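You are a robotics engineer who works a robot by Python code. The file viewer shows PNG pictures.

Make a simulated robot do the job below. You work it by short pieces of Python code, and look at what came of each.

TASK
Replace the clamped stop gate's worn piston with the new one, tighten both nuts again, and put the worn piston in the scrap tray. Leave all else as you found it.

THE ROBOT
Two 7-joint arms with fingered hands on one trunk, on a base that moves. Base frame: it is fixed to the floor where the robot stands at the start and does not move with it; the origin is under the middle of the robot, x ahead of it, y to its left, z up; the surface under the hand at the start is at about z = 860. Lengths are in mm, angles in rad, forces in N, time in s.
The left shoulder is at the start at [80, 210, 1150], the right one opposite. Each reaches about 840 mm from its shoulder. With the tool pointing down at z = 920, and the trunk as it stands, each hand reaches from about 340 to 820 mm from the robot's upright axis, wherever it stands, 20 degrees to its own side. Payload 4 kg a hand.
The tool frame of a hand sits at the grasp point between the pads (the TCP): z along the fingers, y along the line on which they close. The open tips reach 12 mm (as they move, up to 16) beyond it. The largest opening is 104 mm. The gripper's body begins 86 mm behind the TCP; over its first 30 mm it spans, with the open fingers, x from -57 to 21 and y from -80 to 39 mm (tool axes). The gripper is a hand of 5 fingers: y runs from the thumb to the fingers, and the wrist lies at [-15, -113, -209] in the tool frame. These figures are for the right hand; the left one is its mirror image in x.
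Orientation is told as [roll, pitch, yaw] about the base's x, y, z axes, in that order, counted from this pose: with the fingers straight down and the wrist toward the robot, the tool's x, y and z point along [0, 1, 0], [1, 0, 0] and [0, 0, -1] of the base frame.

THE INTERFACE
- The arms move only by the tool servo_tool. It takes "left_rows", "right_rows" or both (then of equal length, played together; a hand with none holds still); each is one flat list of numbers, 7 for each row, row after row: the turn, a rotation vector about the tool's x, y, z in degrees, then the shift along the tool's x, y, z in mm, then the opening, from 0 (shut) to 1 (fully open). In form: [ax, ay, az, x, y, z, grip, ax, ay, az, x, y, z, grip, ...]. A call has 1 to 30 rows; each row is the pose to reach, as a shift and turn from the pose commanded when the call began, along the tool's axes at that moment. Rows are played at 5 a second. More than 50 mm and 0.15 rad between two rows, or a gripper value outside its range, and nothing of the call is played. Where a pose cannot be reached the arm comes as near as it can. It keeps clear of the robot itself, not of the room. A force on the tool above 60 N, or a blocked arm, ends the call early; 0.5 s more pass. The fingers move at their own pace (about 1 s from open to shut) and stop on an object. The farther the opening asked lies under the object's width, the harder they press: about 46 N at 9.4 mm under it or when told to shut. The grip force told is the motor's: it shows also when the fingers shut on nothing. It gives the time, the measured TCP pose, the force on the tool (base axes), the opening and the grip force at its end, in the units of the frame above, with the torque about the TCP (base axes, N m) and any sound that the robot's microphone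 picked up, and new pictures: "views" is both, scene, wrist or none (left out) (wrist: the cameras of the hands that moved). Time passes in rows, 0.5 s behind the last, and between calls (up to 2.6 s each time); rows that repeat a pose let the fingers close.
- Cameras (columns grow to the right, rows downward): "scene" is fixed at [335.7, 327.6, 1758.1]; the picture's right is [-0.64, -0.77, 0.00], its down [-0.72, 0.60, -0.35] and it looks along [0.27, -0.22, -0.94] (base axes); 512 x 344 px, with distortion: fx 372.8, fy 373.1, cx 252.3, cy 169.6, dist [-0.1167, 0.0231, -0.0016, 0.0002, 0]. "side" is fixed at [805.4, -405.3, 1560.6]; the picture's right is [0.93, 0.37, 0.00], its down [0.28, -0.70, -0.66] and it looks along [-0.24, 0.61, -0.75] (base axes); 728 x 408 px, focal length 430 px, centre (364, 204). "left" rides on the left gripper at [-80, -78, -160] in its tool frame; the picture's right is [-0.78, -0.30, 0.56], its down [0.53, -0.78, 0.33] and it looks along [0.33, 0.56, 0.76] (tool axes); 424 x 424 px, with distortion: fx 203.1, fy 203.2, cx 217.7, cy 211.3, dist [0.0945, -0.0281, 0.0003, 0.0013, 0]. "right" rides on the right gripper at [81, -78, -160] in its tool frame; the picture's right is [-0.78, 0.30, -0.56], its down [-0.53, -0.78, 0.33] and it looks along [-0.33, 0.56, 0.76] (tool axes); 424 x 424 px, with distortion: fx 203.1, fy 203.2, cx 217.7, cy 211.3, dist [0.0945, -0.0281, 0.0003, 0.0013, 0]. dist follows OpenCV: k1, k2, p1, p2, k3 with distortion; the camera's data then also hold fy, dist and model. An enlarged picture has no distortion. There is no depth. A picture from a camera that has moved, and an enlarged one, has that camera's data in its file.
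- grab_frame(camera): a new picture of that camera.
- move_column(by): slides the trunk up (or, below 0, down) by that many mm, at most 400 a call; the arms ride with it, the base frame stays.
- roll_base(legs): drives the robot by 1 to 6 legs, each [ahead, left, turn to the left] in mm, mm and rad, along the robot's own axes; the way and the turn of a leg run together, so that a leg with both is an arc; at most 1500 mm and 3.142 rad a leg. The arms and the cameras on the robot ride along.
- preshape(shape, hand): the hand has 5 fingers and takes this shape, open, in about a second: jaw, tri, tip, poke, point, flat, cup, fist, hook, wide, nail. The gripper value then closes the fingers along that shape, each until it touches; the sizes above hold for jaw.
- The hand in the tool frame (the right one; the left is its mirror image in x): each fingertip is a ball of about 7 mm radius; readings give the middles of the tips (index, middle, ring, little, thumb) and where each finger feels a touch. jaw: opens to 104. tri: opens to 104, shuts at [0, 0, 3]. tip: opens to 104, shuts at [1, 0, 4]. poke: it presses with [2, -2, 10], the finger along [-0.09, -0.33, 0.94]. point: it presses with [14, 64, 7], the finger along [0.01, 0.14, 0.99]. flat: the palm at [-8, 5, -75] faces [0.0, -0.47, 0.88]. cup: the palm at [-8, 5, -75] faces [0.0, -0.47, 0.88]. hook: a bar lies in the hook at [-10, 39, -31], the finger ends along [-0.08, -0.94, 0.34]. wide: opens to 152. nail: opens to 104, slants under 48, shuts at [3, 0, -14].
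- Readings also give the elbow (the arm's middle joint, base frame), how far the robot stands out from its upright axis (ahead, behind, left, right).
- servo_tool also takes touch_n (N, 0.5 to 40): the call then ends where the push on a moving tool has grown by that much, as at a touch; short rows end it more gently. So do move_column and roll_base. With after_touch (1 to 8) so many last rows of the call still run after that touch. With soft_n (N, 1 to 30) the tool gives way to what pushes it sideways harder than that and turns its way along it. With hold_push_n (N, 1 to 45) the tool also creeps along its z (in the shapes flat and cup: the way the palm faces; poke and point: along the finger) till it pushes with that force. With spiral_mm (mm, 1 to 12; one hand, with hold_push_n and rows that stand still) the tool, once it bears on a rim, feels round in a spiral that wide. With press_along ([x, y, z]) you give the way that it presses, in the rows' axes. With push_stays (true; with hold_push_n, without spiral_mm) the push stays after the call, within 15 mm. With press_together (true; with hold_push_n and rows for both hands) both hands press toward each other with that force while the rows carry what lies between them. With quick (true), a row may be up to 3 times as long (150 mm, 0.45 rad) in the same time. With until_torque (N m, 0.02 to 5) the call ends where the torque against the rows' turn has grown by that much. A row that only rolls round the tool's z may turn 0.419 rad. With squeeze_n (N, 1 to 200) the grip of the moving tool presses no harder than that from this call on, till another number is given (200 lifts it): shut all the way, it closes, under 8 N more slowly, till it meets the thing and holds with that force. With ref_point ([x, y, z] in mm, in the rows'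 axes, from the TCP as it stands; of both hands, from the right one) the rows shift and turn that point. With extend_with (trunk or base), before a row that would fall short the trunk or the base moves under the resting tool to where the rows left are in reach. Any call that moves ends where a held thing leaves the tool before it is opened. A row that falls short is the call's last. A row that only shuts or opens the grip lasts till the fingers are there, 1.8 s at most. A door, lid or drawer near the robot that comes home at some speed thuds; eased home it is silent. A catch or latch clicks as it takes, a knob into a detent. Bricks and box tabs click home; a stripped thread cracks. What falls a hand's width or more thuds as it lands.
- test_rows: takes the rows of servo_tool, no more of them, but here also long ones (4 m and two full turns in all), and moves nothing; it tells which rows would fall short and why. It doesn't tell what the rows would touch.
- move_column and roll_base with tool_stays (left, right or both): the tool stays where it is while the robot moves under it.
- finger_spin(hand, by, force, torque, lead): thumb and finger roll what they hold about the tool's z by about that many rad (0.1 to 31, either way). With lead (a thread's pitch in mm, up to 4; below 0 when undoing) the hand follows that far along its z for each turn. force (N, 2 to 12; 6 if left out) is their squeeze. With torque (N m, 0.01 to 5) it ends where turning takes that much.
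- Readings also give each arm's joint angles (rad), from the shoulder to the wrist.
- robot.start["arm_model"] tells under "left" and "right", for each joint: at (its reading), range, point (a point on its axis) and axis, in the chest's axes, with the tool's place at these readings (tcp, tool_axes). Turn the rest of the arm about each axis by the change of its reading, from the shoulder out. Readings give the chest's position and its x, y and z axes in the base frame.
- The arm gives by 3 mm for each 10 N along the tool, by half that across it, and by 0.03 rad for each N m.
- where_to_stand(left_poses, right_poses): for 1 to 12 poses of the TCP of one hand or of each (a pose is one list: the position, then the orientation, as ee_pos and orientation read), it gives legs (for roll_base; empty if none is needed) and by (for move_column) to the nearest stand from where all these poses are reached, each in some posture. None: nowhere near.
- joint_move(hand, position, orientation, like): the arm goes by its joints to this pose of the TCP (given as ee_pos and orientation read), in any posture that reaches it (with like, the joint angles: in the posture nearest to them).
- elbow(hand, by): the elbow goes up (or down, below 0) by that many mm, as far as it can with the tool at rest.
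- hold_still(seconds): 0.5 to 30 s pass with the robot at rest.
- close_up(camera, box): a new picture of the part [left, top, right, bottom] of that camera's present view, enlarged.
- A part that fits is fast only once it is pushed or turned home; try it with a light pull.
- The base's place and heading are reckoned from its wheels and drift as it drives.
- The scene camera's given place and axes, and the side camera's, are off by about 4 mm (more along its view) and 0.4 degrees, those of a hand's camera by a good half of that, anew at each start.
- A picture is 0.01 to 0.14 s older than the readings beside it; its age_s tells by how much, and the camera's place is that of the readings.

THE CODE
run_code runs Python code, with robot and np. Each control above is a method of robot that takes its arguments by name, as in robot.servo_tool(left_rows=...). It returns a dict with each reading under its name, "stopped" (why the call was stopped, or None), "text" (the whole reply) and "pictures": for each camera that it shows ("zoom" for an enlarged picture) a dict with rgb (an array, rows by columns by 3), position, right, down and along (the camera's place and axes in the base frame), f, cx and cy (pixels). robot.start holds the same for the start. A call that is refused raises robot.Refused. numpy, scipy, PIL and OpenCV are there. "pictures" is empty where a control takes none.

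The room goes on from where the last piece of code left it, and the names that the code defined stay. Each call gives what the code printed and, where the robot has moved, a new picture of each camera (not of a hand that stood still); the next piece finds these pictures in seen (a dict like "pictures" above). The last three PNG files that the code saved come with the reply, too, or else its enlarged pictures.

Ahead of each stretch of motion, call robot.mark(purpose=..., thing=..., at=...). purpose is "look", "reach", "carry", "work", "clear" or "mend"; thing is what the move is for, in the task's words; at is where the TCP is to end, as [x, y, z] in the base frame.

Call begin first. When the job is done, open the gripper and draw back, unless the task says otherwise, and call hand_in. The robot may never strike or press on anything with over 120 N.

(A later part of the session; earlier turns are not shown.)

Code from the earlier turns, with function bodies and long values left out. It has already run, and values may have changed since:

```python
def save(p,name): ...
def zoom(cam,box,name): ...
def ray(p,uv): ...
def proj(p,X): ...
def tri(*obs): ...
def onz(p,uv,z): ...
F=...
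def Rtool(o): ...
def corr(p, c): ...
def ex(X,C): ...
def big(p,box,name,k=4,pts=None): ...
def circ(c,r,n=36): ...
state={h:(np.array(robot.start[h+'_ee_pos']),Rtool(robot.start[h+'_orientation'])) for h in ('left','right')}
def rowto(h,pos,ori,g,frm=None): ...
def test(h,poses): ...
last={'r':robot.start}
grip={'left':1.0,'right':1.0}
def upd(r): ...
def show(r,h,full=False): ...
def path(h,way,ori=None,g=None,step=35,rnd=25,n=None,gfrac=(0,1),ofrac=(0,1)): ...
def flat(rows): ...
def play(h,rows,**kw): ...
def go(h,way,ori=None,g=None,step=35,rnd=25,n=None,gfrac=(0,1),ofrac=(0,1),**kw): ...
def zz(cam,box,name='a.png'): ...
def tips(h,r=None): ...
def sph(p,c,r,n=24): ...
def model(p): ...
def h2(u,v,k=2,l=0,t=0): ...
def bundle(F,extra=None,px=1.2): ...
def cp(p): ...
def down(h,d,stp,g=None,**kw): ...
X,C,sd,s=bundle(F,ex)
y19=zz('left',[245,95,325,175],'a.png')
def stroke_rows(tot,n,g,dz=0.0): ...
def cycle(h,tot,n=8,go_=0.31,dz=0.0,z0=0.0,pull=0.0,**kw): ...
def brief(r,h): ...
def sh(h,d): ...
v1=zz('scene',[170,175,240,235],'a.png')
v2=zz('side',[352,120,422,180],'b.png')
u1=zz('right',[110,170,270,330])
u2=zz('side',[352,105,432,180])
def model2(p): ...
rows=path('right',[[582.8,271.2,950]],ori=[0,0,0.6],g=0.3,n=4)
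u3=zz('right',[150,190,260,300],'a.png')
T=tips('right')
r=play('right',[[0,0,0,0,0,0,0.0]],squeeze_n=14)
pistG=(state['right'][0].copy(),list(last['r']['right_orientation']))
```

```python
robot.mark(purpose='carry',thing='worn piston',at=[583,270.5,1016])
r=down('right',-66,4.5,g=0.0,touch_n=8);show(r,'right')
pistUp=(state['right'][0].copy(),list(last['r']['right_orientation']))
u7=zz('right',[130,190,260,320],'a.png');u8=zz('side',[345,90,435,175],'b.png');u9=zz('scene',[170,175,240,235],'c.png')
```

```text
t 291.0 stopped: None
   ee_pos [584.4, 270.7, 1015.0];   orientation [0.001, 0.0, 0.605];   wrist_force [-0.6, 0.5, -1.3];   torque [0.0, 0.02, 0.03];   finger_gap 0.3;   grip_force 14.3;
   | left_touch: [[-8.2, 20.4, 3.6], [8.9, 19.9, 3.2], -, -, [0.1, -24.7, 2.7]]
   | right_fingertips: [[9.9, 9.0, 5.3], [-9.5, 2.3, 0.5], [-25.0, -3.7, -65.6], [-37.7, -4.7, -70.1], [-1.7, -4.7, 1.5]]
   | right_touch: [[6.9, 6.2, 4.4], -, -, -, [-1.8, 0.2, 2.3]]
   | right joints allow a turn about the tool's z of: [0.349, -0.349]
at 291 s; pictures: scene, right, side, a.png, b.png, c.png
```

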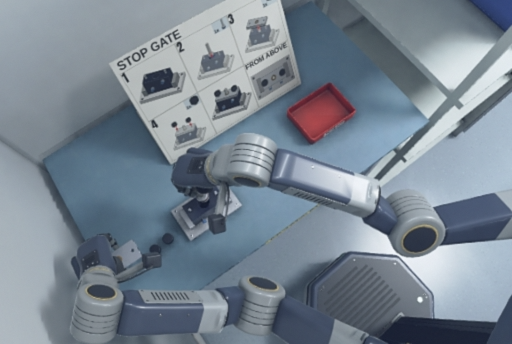

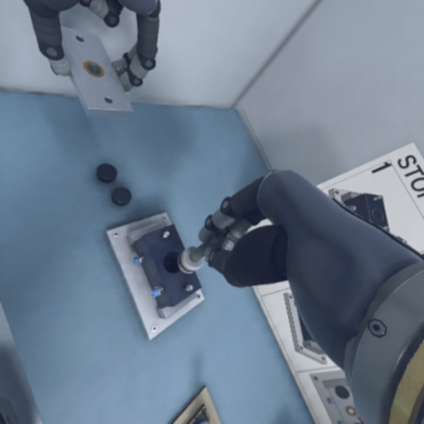

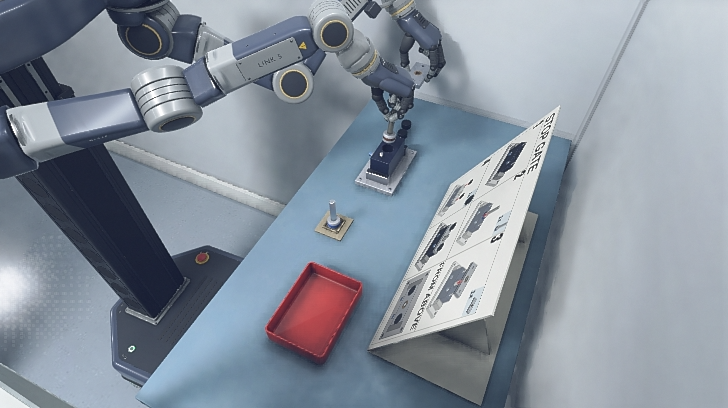

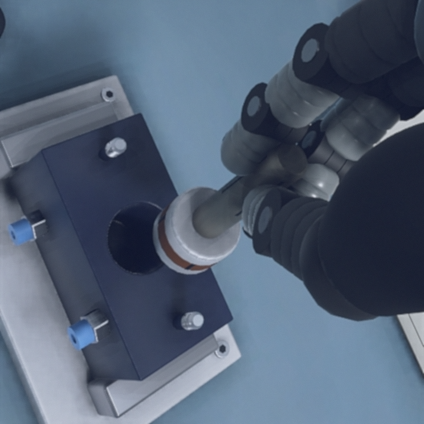

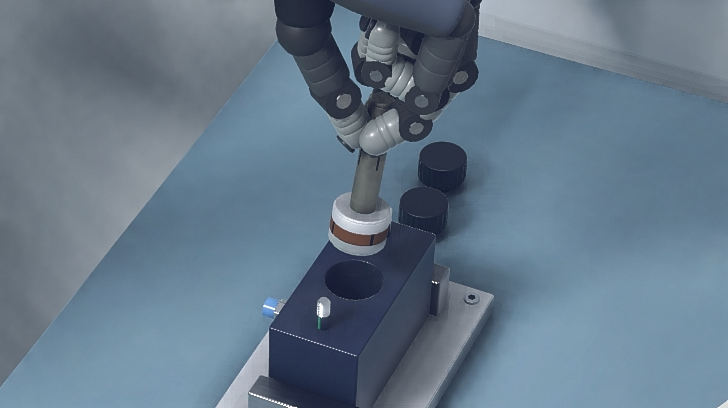

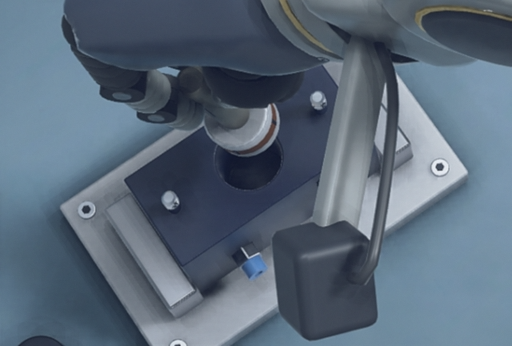

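```python
u7['pose']='R2'
robot.mark(purpose='carry',thing='worn piston',at=[592,-105,927])
rows=path('right',[[592,-105,1010],[592,-105,938]],ori=[0,0,0.6],g=0,rnd=55,step=32)
print(len(rows),robot.test_rows(right_rows=flat(rows))['text'].split('\n')[0])
r=play('right',rows);show(r,'right')
if not r['stopped'] and r.get('right_touch') is not None:
    r=down('right',18,2,touch_n=2);show(r,'right')
u10=zz('right',[130,190,260,320],'a.png');u11=zz('side',[255,240,375,360],'b.png')
```

```text
18 every row is in reach
t 295.1 stopped: None
   ee_pos [589.0, -104.9, 937.6];   orientation [0.002, 0.002, 0.598];   wrist_force [0.1, 0.5, -1.3];   torque [-0.03, 0.0, -0.02];   finger_gap 0.3;   grip_force 14.0;
   | left_touch: [[-7.8, 19.5, 3.7], [8.0, 19.9, 4.3], -, -, [0.4, -24.7, 2.2]]
   | right_fingertips: [[9.0, 2.1, 2.3], [-9.7, 2.7, 2.3], [-25.0, -3.7, -65.6], [-37.7, -4.7, -70.1], [-0.3, -0.8, 0.5]]
   | right_touch: [[6.0, 10.9, -8.2], [-5.4, 7.1, -0.9], -, -, -]
   | right joints allow a turn about the tool's z of: [2.618, -1.745]
t 297.0 stopped: stopped in row 7 (right hand): the force on the tool changed by as much as was asked; the commanded pose now lies on the row's line, as far along as the tool got
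   ee_pos [591.4, -105.8, 927.9];   orientation [0.002, 0.0, 0.595];   wrist_force [-0.1, -1.1, -0.9];   torque [0.03, 0.03, 0.0];   finger_gap 0.3;   grip_force 14.1;
   | left_touch: [[-8.8, 21.1, 5.1], [8.5, 19.6, 3.9], -, -, [0.5, -23.6, 2.7]]
   | right_fingertips: [[9.0, 2.1, 2.3], [-9.7, 2.7, 2.3], [-25.0, -3.7, -65.6], [-37.7, -4.7, -70.1], [-0.3, -0.8, 0.5]]
   | right_touch: [[5.1, 10.6, -8.2], -, -, -, -]
   | right joints allow a turn about the tool's z of: [2.618, -1.745]
   | stopped in row 7 (right hand): the force on the tool changed by as much as was asked; the commanded pose now lies on the row's line, as far along as the tool got
at 297 s; pictures: scene, right, side, a.png, b.png
```

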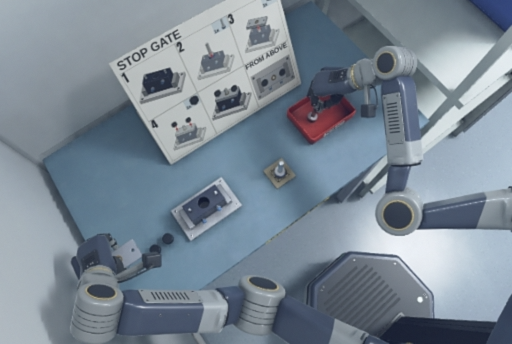

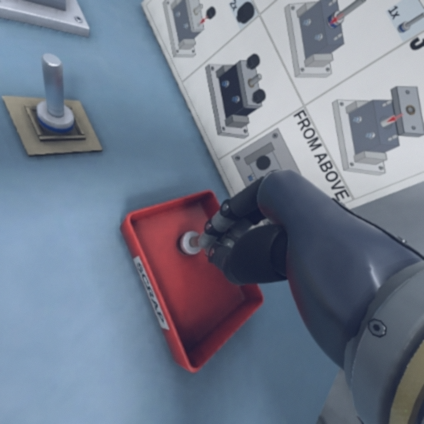

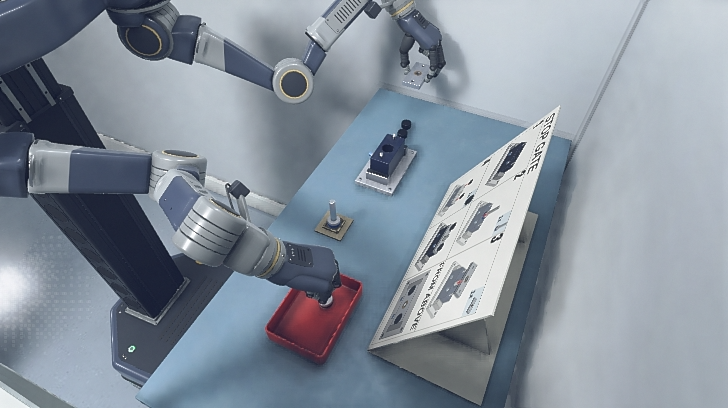

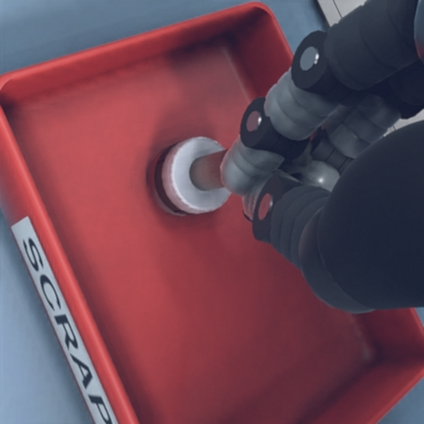

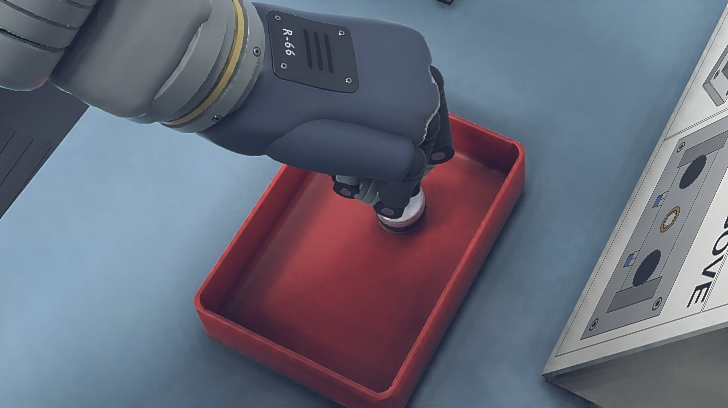

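```python
u12=zz('right',[0,40,120,160],'c.png');u12['pose']='R3'
robot.mark(purpose='clear',thing='worn piston',at=[566,-123,927])
rows=[[0,0,0,0,-y,z,g] for g,y,z in ((0.04,6,1.0),(0.12,11,1.5),(0.2,15.5,1.5),(0.3,21,1.5),(0.4,27,1.0),(0.45,31,0.5))]
r=play('right',rows);show(r,'right')
u13=zz('right',[130,170,280,320],'a.png');u14=zz('side',[255,240,375,360],'b.png');u15=zz('scene',[280,75,360,150],'c.png')
```

```text
t 299.4 stopped: None
   ee_pos [565.1, -122.5, 928.2];   orientation [0.002, -0.001, 0.595];   wrist_force [0.0, -0.1, 0.3];   torque [0.02, -0.05, 0.02];   finger_gap 46.8;   grip_force 0.3;
   | left_touch: [[-8.8, 19.9, 4.1], [8.0, 19.3, 4.4], -, -, [0.1, -24.2, 3.5]]
   | right_fingertips: [[9.2, 30.7, 3.7], [-8.9, 30.9, 3.8], [-24.9, -6.4, -55.9], [-35.9, -7.4, -62.2], [0.5, -31.1, 3.5]]
   | right_touch: [[6.0, 37.2, -1.2], [-6.4, 39.1, -2.7], -, -, -]
   | right joints allow a turn about the tool's z of: [2.793, -1.92]
at 300 s; pictures: scene, right, side, a.png, b.png, c.png
```

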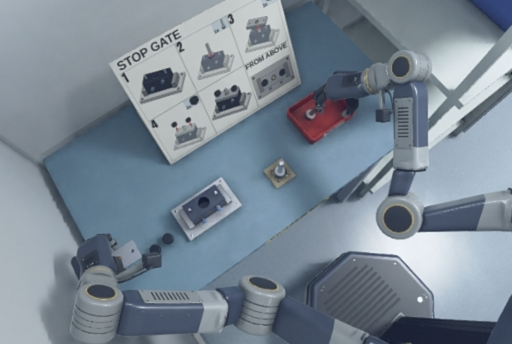

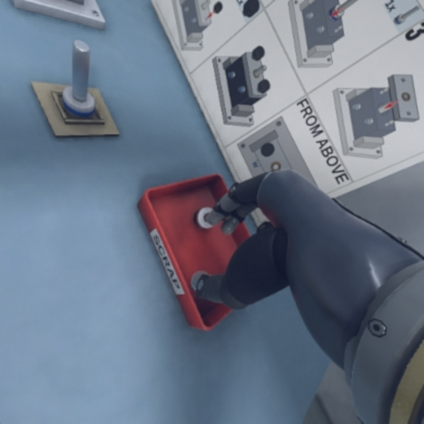

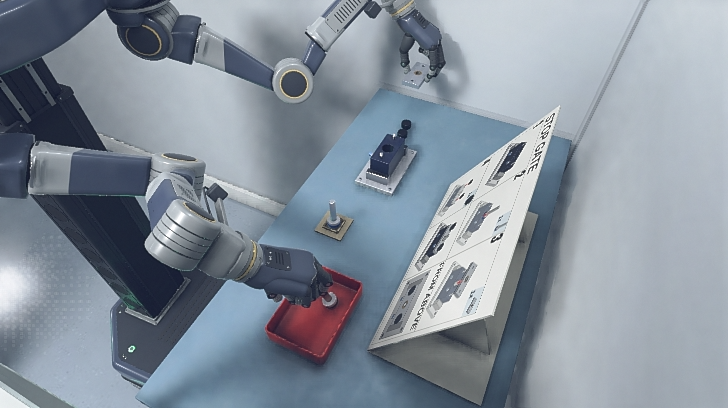

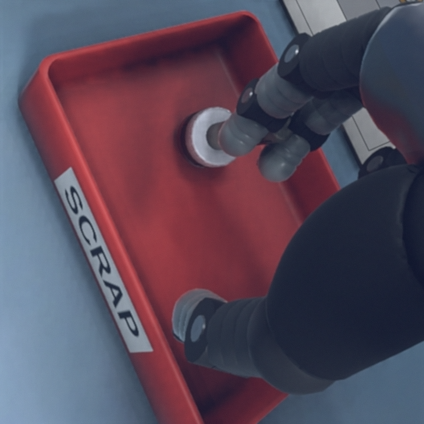

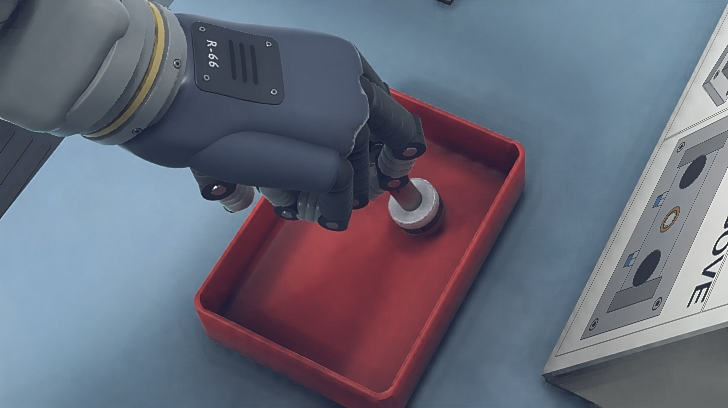

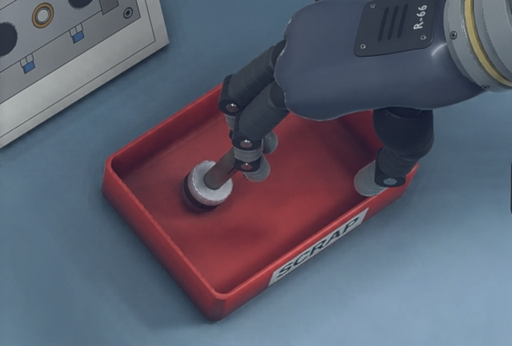

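```python
k1=zz('scene',[298,92,338,132],'a.png');k2=zz('side',[308,278,348,318],'b.png');k3=zz('right',[185,190,255,260],'c.png')
hd=tri((cp(u14),(413,200)),(cp(u15),(210,181)),(cp(u13),(214,135)));print(hd)
p,R=state['right'];c=p+R@np.array([0,38.2,-2]);print(c,(c-hd[0]),np.degrees(np.arctan2(np.linalg.norm((c-hd[0])[:2]),(c-hd[0])[2])))
```

```text
(array([607.97, -92.13, 885.13]), array([0.21, 1.52, 1.64]))
[ 596.74 -101.09  930.24] [-11.24  -8.96  45.11] 17.671947167012853
at 300 s; pictures: a.png, b.png, c.png
```

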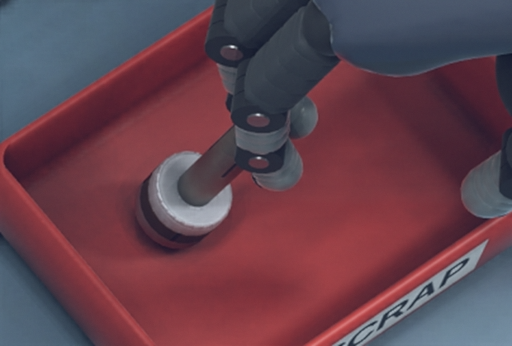

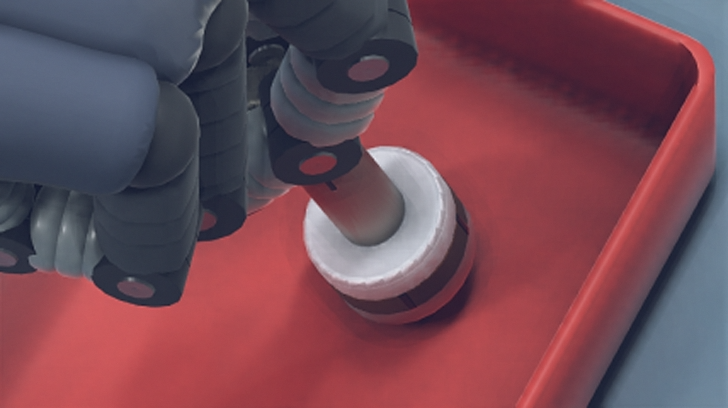

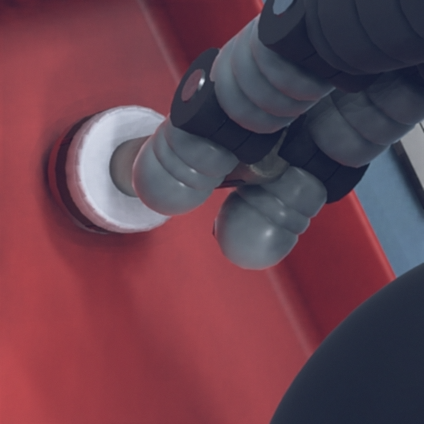

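```python
robot.mark(purpose='mend',thing='worn piston',at=[565,-122.5,928])
r=upd(robot.preshape(shape='point',hand='right'));grip['right']=1.0;show(r,'right')
k1=zz('scene',[285,80,355,145],'a.png');k2=zz('side',[270,250,370,350],'b.png');k3=zz('right',[130,160,280,320],'c.png')
```

```text
t 301.6 stopped: None
   ee_pos [565.4, -122.5, 928.1];   orientation [0.002, 0.0, 0.595];   wrist_force [0.6, 0.0, 0.0];   torque [0.01, -0.04, -0.01];   finger_gap 0.0;   grip_force 0.1;
   | left_touch: [[-10.0, 19.8, 3.5], [8.4, 20.1, 4.0], -, -, [-0.1, -24.2, 2.5]]
   | right_fingertips: [[14.1, 63.6, -0.5], [-10.2, -8.3, -52.1], [-25.1, -10.7, -56.6], [-39.4, -11.0, -61.5], [18.5, 33.4, -27.2]]
at 302 s; pictures: scene, right, side, a.png, b.png, c.png
```

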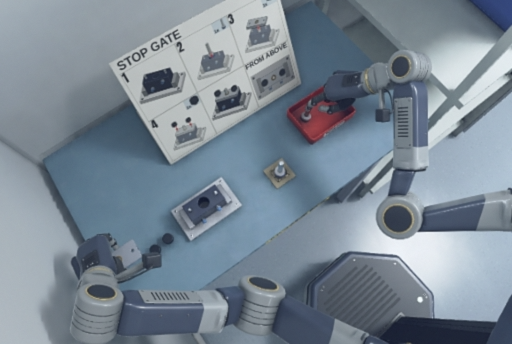

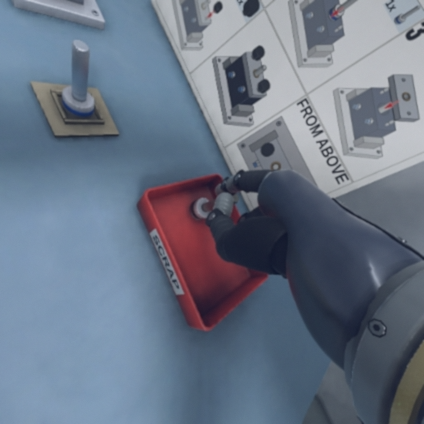

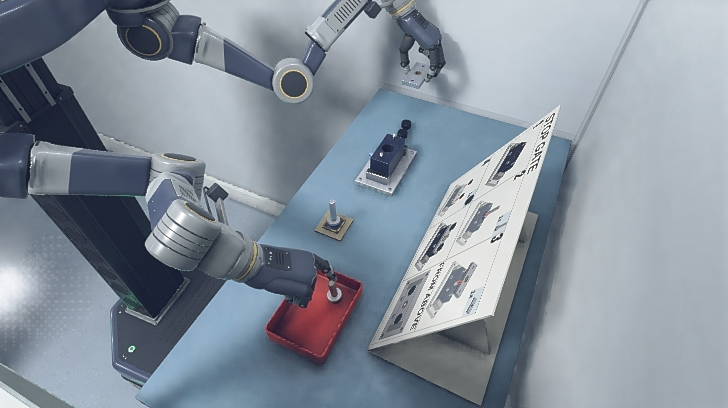

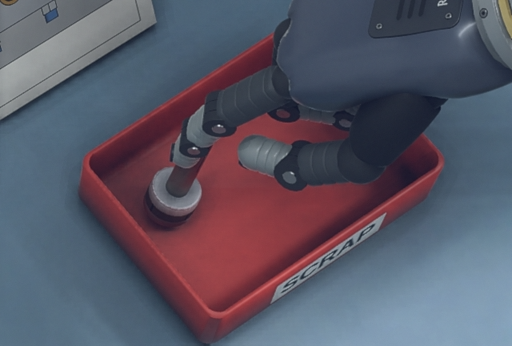

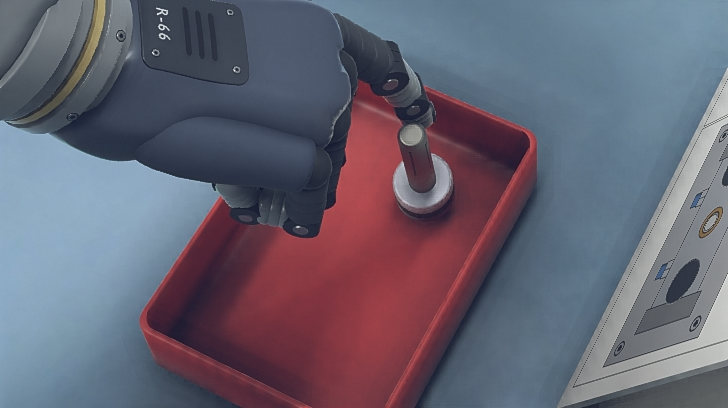

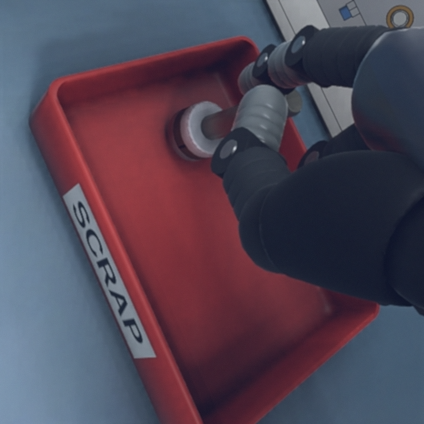

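```python
p=state['right'][0]
robot.mark(purpose='reach',thing='new piston',at=[540.2,73.8,930])
rows=path('right',[p+[0,0,55],[540.2,73.8,975]],ori=[0,0,0.6],g=1.0,rnd=30,step=32)
print(len(rows),robot.test_rows(right_rows=flat(rows))['text'].split('\n')[0])
r=play('right',rows);brief(r,'right')
r=upd(robot.preshape(shape='tip',hand='right'));grip['right']=1.0;show(r,'right')
k4=zz('right',[130,200,250,320]);k4['pose']='R4'
n=X['newtop']
def model3(): 
    n=X['newtop'];return np.vstack([circ(n-[0,0,.7],6,16),circ(n-[0,0,56],12.5,24)]+[X[k] for k in X if k.startswith('card')])
for p,nm in ((k4,'a.png'),(u12,'b.png'),(y19,'c.png')):
    q=corr(p,C[p['cam']]);big(p,(0,0,424,424),nm,2,proj(q,model3()))
```

```text
10 every row is in reach
304.9 None [539.5, 75.2, 974.1] [0.001, 0.005, 0.603] F [-0.2, -0.4, 0.3] T [0.01, 0.01, 0.04] 0.0 0.1 None [206.3, 33.2, 1014.3]  
t 305.8 stopped: None
   ee_pos [539.5, 74.9, 974.2];   orientation [0.001, 0.004, 0.603];   wrist_force [0.2, 0.2, 0.7];   torque [-0.02, 0.0, 0.0];   finger_gap 98.0;   grip_force 0.0;
   | left_touch: [[-9.8, 19.9, 3.5], [7.8, 18.7, 4.0], -, -, [-1.3, -23.8, 2.3]]
   | right_fingertips: [[1.3, 58.7, 2.4], [-8.9, -4.4, -48.4], [-25.6, -8.0, -57.2], [-36.1, -9.1, -63.2], [1.0, -56.2, 1.2]]
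at 306 s; pictures: scene, right, side, a.png, b.png, c.png
```

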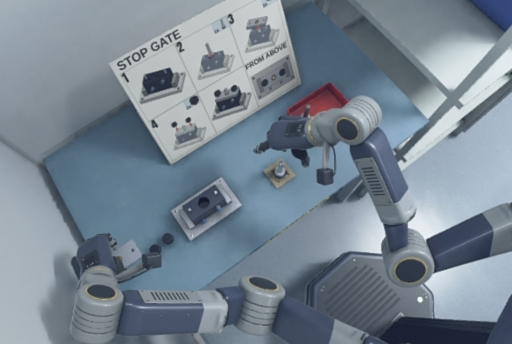

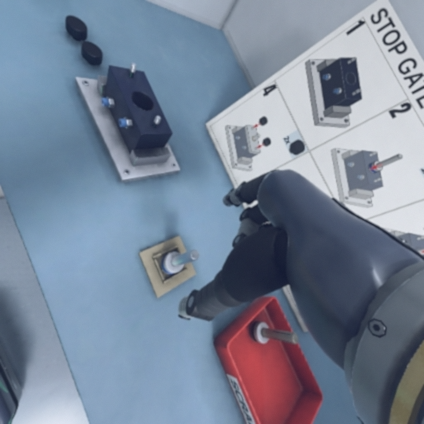

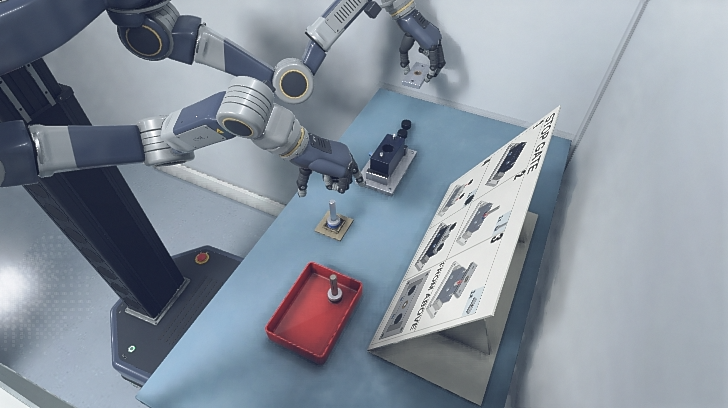

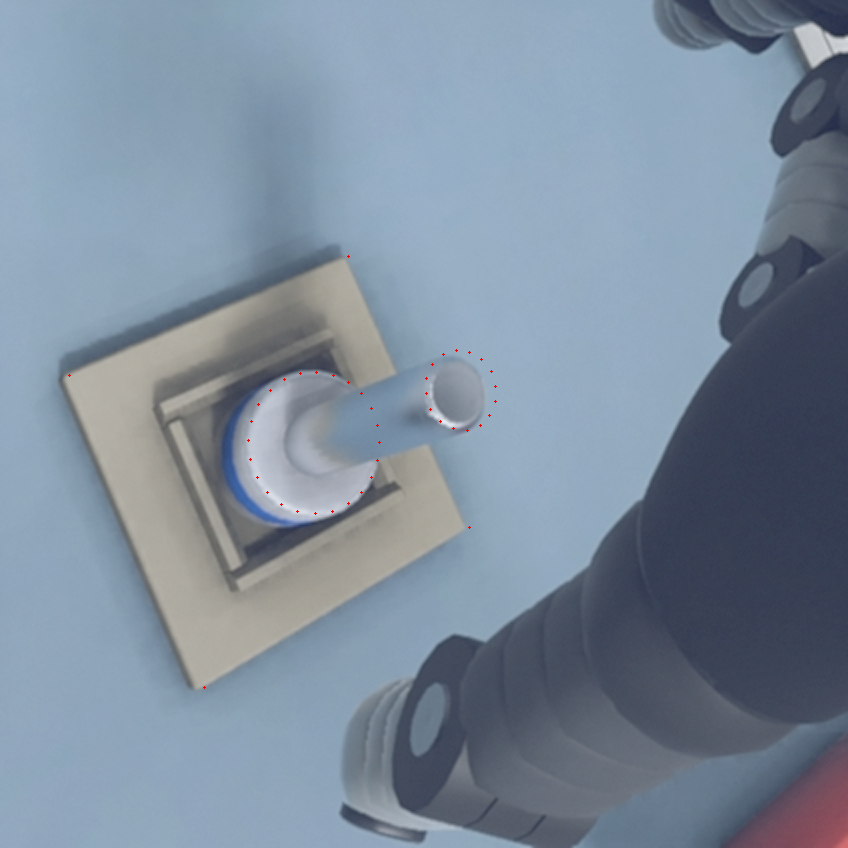

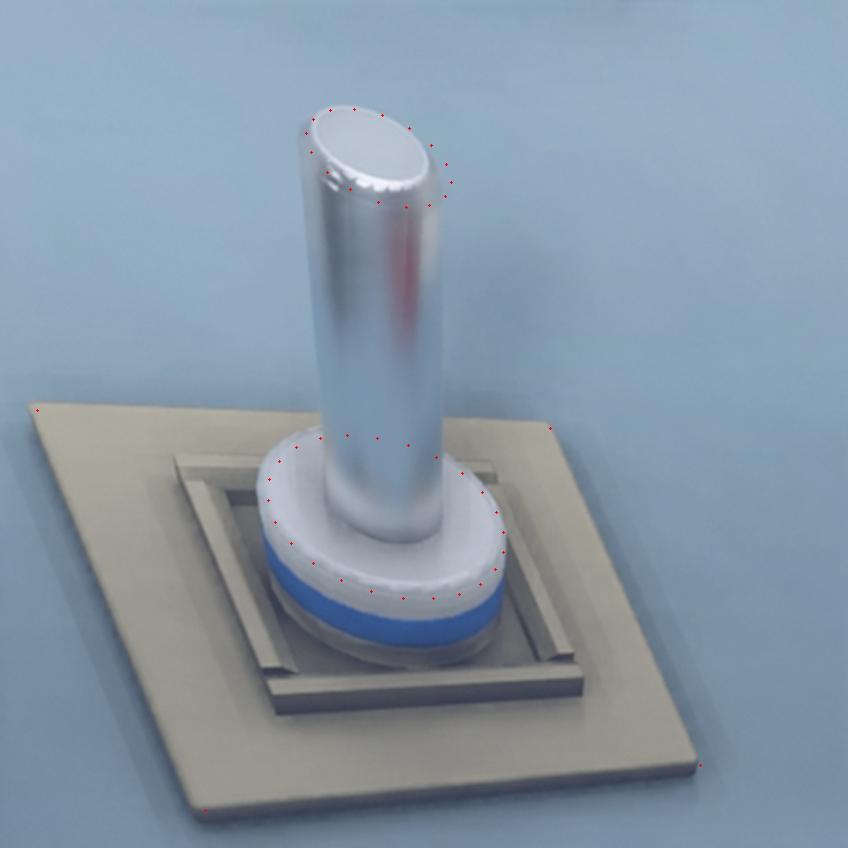

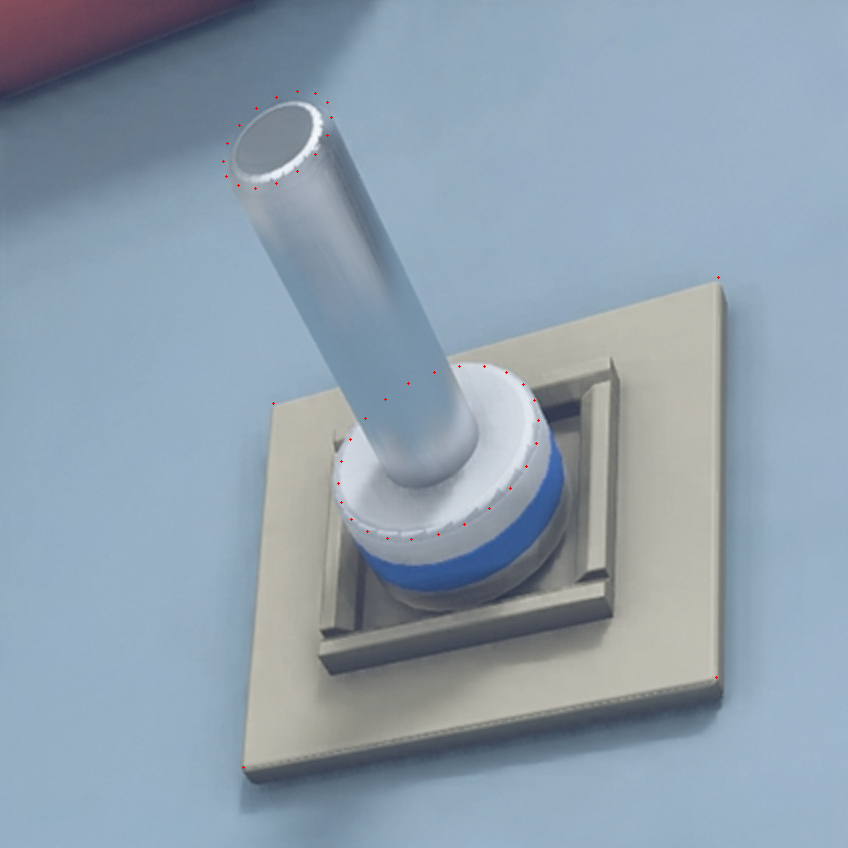

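```python
r=go('right',[[539.8,73.9,929.5]],ori=[0,0,0.6],g=0.25,n=5,gfrac=(0,0.9));show(r,'right')
k5=zz('right',[150,190,260,300],'a.png');k6=zz('side',[303,185,363,245],'b.png')
def intool(p,uv,zt,h,pose=None):
    """point seen at uv by the hand's camera, lying at tool depth zt"""
    P,R=pose or state[h];o,d=ray(corr(p,C[h]),uv);o=R.T@(o-P);d=R.T@d
    return o+d*(zt-o[2])/d[2]
print('worn, as gripped',intool(u3,(259,217),-9.5,'right',(pistG[0],Rtool(pistG[1]))))
```

```text
t 307.3 stopped: None
   ee_pos [539.6, 73.0, 931.1];   orientation [0.001, 0.004, 0.603];   wrist_force [0.0, 0.0, -0.6];   torque [0.02, 0.0, 0.03];   finger_gap 31.3;   grip_force 1.2;
   | left_touch: [[-8.4, 19.0, 4.0], [7.7, 19.7, 4.7], -, -, [1.5, -24.0, 3.5]]
   | right_fingertips: [[1.0, 21.2, 3.7], [-9.2, -3.8, -46.9], [-24.4, -6.9, -55.9], [-37.3, -8.3, -62.1], [-0.3, -23.1, 2.7]]
   | right joints allow a turn about the tool's z of: [2.094, -1.745]
worn, as gripped [ 0.81 -0.7  -9.5 ]
at 307 s; pictures: scene, right, side, a.png, b.png
```

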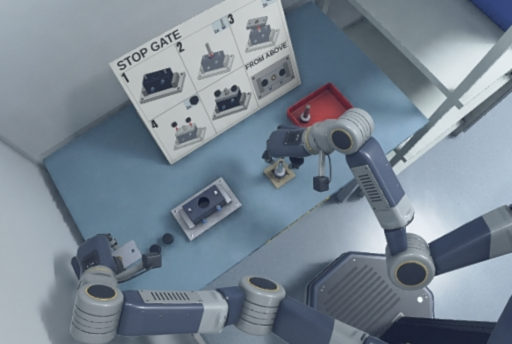

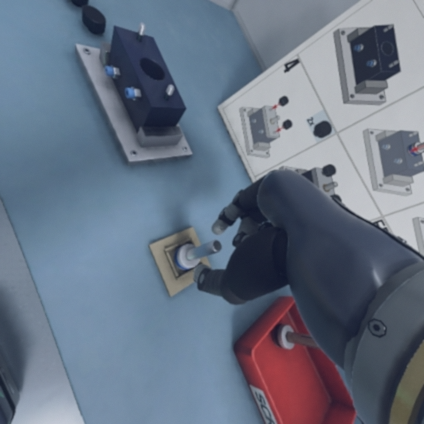

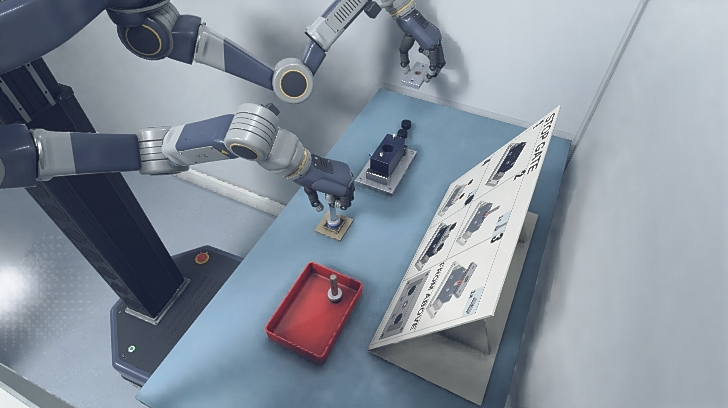

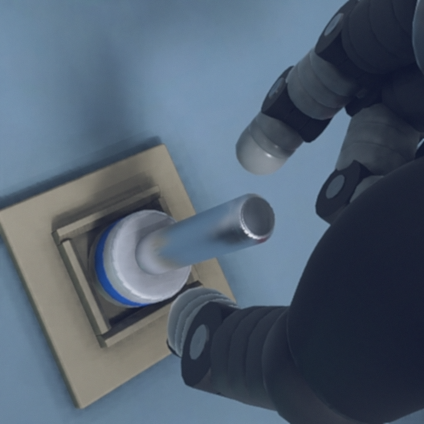

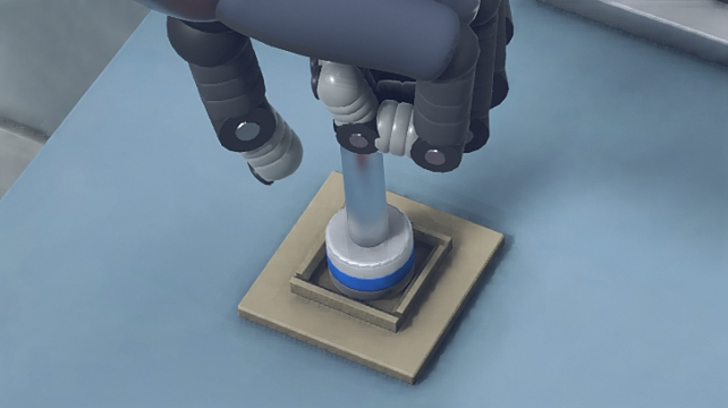

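```python
print('new',intool(k5,(257,217),state['right'][0][2]-938.6,'right'))
r=play('right',[[0,0,0,0,0,0.5,0.16],[0,0,0,0,0,1.0,0.0],[0,0,0,0,0,1.0,0.0]],squeeze_n=10);show(r,'right')
newG=(state['right'][0].copy(),list(last['r']['right_orientation']))
k7=zz('right',[150,190,260,300],'a.png');k8=zz('side',[303,185,363,245],'b.png')
```

```text
new [ 0.98 -0.08 -7.5 ]
t 309.3 stopped: None
   ee_pos [540.0, 72.3, 927.9];   orientation [0.001, 0.004, 0.603];   wrist_force [0.6, 0.4, -0.2];   torque [0.01, -0.02, 0.01];   finger_gap 11.2;   grip_force 10.2;
   | left_touch: [[-8.6, 19.8, 3.8], [7.8, 20.2, 3.5], -, -, [0.3, -23.5, 3.0]]
   | right_fingertips: [[1.2, 11.4, 4.0], [-8.8, -3.5, -53.5], [-24.9, -7.0, -61.7], [-35.6, -6.8, -66.7], [0.5, -10.7, 2.4]]
   | right_touch: [[1.0, 5.7, 4.0], -, -, -, [0.4, -5.0, 1.5]]
   | right joints allow a turn about the tool's z of: [2.094, -1.745]
at 309 s; pictures: scene, right, side, a.png, b.png
```

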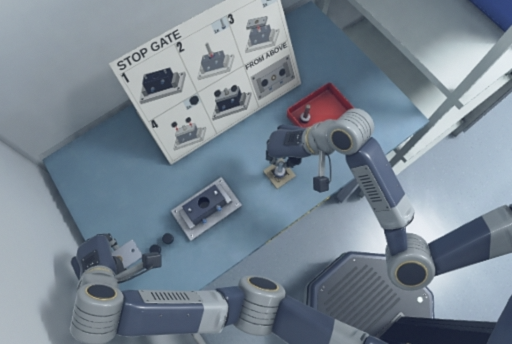

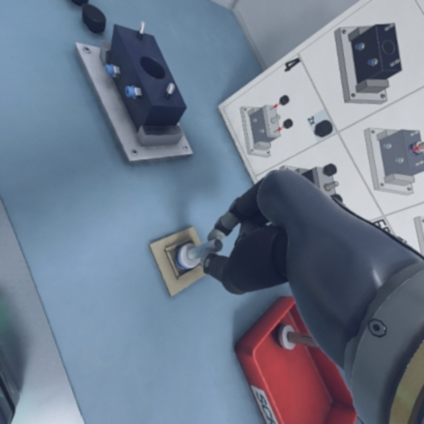

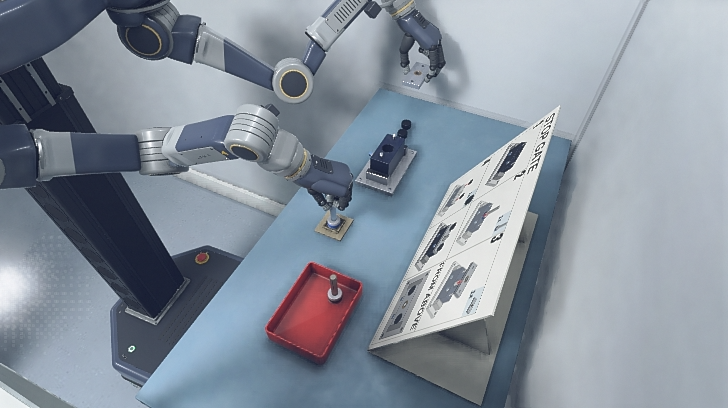

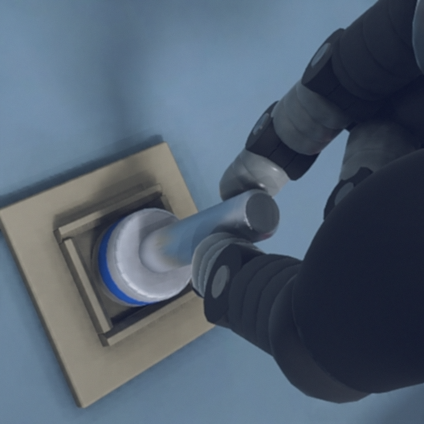

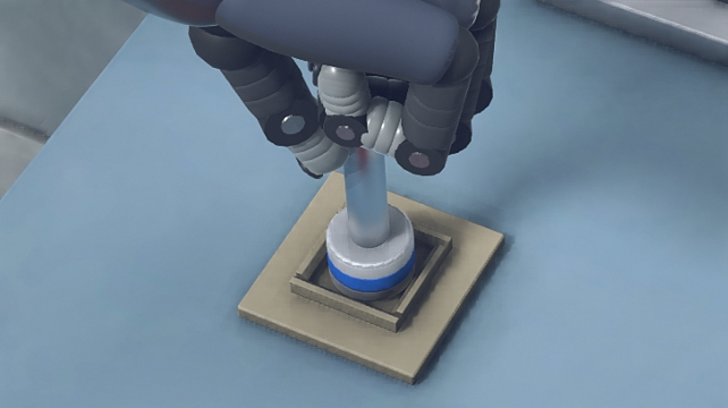

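```python
p=state['right'][0]
robot.mark(purpose='carry',thing='new piston',at=[583.3,271,950])
rows=path('right',[p+[0,0,88],[583.3,271,1019],[583.3,271,997]],ori=[0.001,0.002,0.603],g=0,rnd=55,step=24)
print(len(rows),robot.test_rows(right_rows=flat(rows))['text'].split('\n')[0])
r=play('right',rows);show(r,'right')
m1=zz('right',[140,205,250,315],'a.png');m2=zz('side',[352,105,427,175],'b.png');m3=zz('scene',[178,175,232,222],'c.png')
```

```text
16 every row is in reach
t 313.0 stopped: None
   ee_pos [584.5, 272.0, 997.9];   orientation [0.002, -0.007, 0.606];   wrist_force [0.3, -0.6, -1.3];   torque [0.01, 0.02, 0.0];   finger_gap 10.8;   grip_force 10.5;
   | left_touch: [[-9.2, 19.9, 3.9], [7.7, 20.3, 4.6], -, -, [-0.1, -24.3, 2.7]]
   | right_fingertips: [[1.2, 11.4, 4.0], [-7.7, -3.0, -58.8], [-25.1, -4.9, -64.1], [-36.9, -4.5, -70.5], [1.1, -10.3, 2.2]]
   | right_touch: [[0.9, 5.8, 2.8], -, -, -, [0.6, -5.4, 2.6]]
   | right joints allow a turn about the tool's z of: [0.349, -0.524]
at 313 s; pictures: scene, right, side, a.png, b.png, c.png
```

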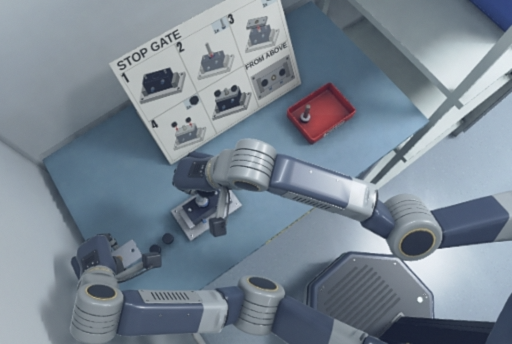

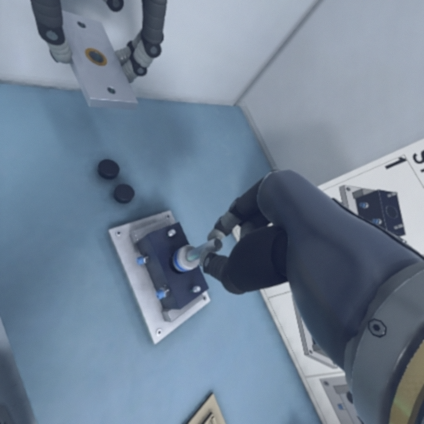

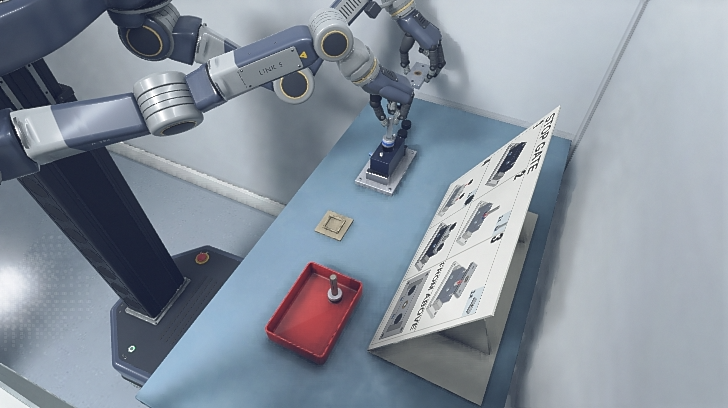

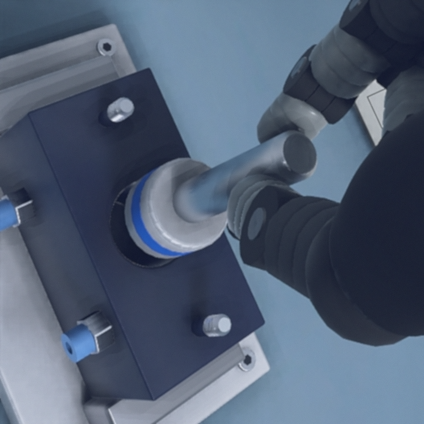

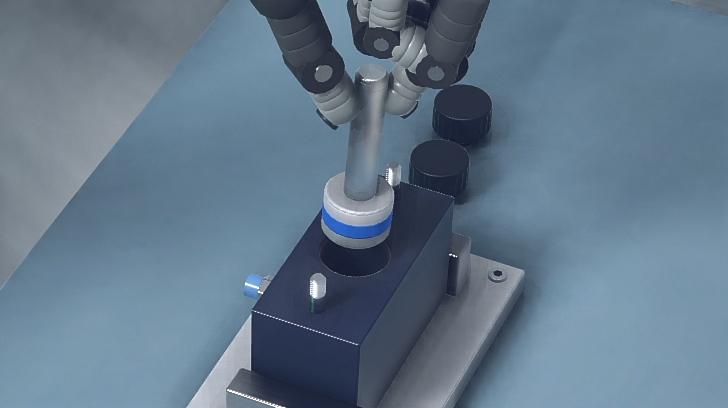

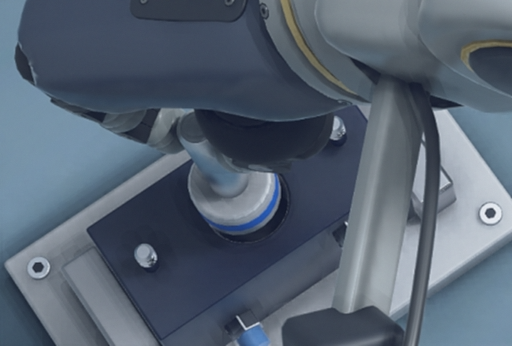

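```python
m1['pose']='R5';u3['pose']='R6';u1['pose']='R1'
F['studL']=[(v1,(169,198)),(v2,(416,91)),(m1,(125,106)),(m3,(144,252)),(u3,(157,106)),(u7,(118,146))]
F['studR']=[(v1,(317,97)),(v2,(327,221)),(m1,(224,324)),(m2,(318,278)),(u7,(197,320))]
F['bodyNR']=[(v1,(373,139)),(v2,(251,260)),(m1,(152,400)),(m2,(252,310)),(u7,(139,380))]
F['bodyFR']=[(v1,(314,54)),(v2,(375,299)),(m1,(264,322)),(m2,(360,343)),(u7,(232,318))]
F['bodyFL']=[(v1,(124,179)),(v2,(486,128)),(m1,(150,68)),(m2,(453,197)),(u7,(141,113)),(u3,(180,67)),(m3,(87,230))]
F['bodyNL']=[(v1,(182,266)),(v2,(367,93)),(m1,(28,113)),(u7,(42,150)),(u3,(48,112))]
F['bore']=[(v1,(249,158)),(v2,(370.5,194)),(u7,(139,238))]
F['scrFL']+=[(m1,(105,46)),(u3,(121,52)),(u7,(108,94)),(v1,(86.5,209.5)),(v2,(537,218)),(m2,(497,274)),(m3,(38,267))]
F['scrFR']+=[(m1,(248,359)),(u7,(223,348)),(v1,(346,36))]
F['scrNR']+=[(v1,(440,167)),(v2,(182,399)),(m3,(490,213))]
def ex2(X,C):
    r=ex(X,C)
    for g in (['bodyNR','bodyFR','bodyFL','bodyNL','bore'],['studL','studR']):
        m=np.mean([X[k][2] for k in g]);r+=[(X[k][2]-m)/0.3 for k in g]
    r+=list(((X['studL']+X['studR'])/2-X['bore'])[:2]/0.3)
    return r
X,C,sd,s=bundle(F,ex2)
for k in ('nutL','nutR','rod','bush','studL','studR','bore','bodyNR','bodyFR','bodyFL','bodyNL'): print(k,X[k],sd[k])
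print(np.sqrt(np.mean(s.fun**2)))
top=tri((cp(m1),(299,154)),(cp(m2),(372,72)),(cp(m3),(190,128)));hd=tri((cp(m1),(188,205)),(cp(m2),(358.5,195)),(cp(m3),(231,186)))
print(top,hd)
ax=(top[0]-hd[0]);ax/=np.linalg.norm(ax);bot=top[0]-73*ax;print(ax,bot)
for p,nm,bx in ((m1,'a.png',(60,90,340,330)),(m2,'b.png',(280,50,440,300)),(m3,'c.png',(150,90,330,270))):
    P=np.vstack([circ(X['bore'],13.3,36),circ(hd[0],12.5,24),circ(bot+ax,12.5,24),circ(top[0],5,12)])
    big(p,bx,nm,4,proj(cp(p),P))
```

```text
nutL [585.35 306.26 956.65] [0.69 0.62 1.71]
nutR [580.71 235.8  956.55] [0.69 0.63 1.71]
rod [583.83 271.37 959.34] [0.65 0.6  1.67]
bush [583.55 271.14 936.26] [0.65 0.6  1.69]
studL [585.61 306.42 940.83] [0.69 0.64 1.71]
studR [581.31 236.48 941.09] [0.69 0.66 1.69]
bore [583.44 271.44 924.79] [0.69 0.65 1.72]
bodyNR [558.69 227.77 924.78] [0.68 0.66 1.71]
bodyFR [601.91 224.98 925.19] [0.71 0.68 1.71]
bodyFL [608.07 315.42 925.12] [0.72 0.66 1.72]
bodyNL [565.2  318.21 924.89] [0.68 0.66 1.73]
0.593730015891626
(array([ 585.78,  275.16, 1007.52]), array([0.94, 0.56, 1.4 ])) (array([582.97, 273.15, 951.77]), array([0.73, 0.21, 0.76]))
[0.05 0.04 1.  ] [582.11 272.54 934.66]
at 313 s; pictures: a.png, b.png, c.png
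```

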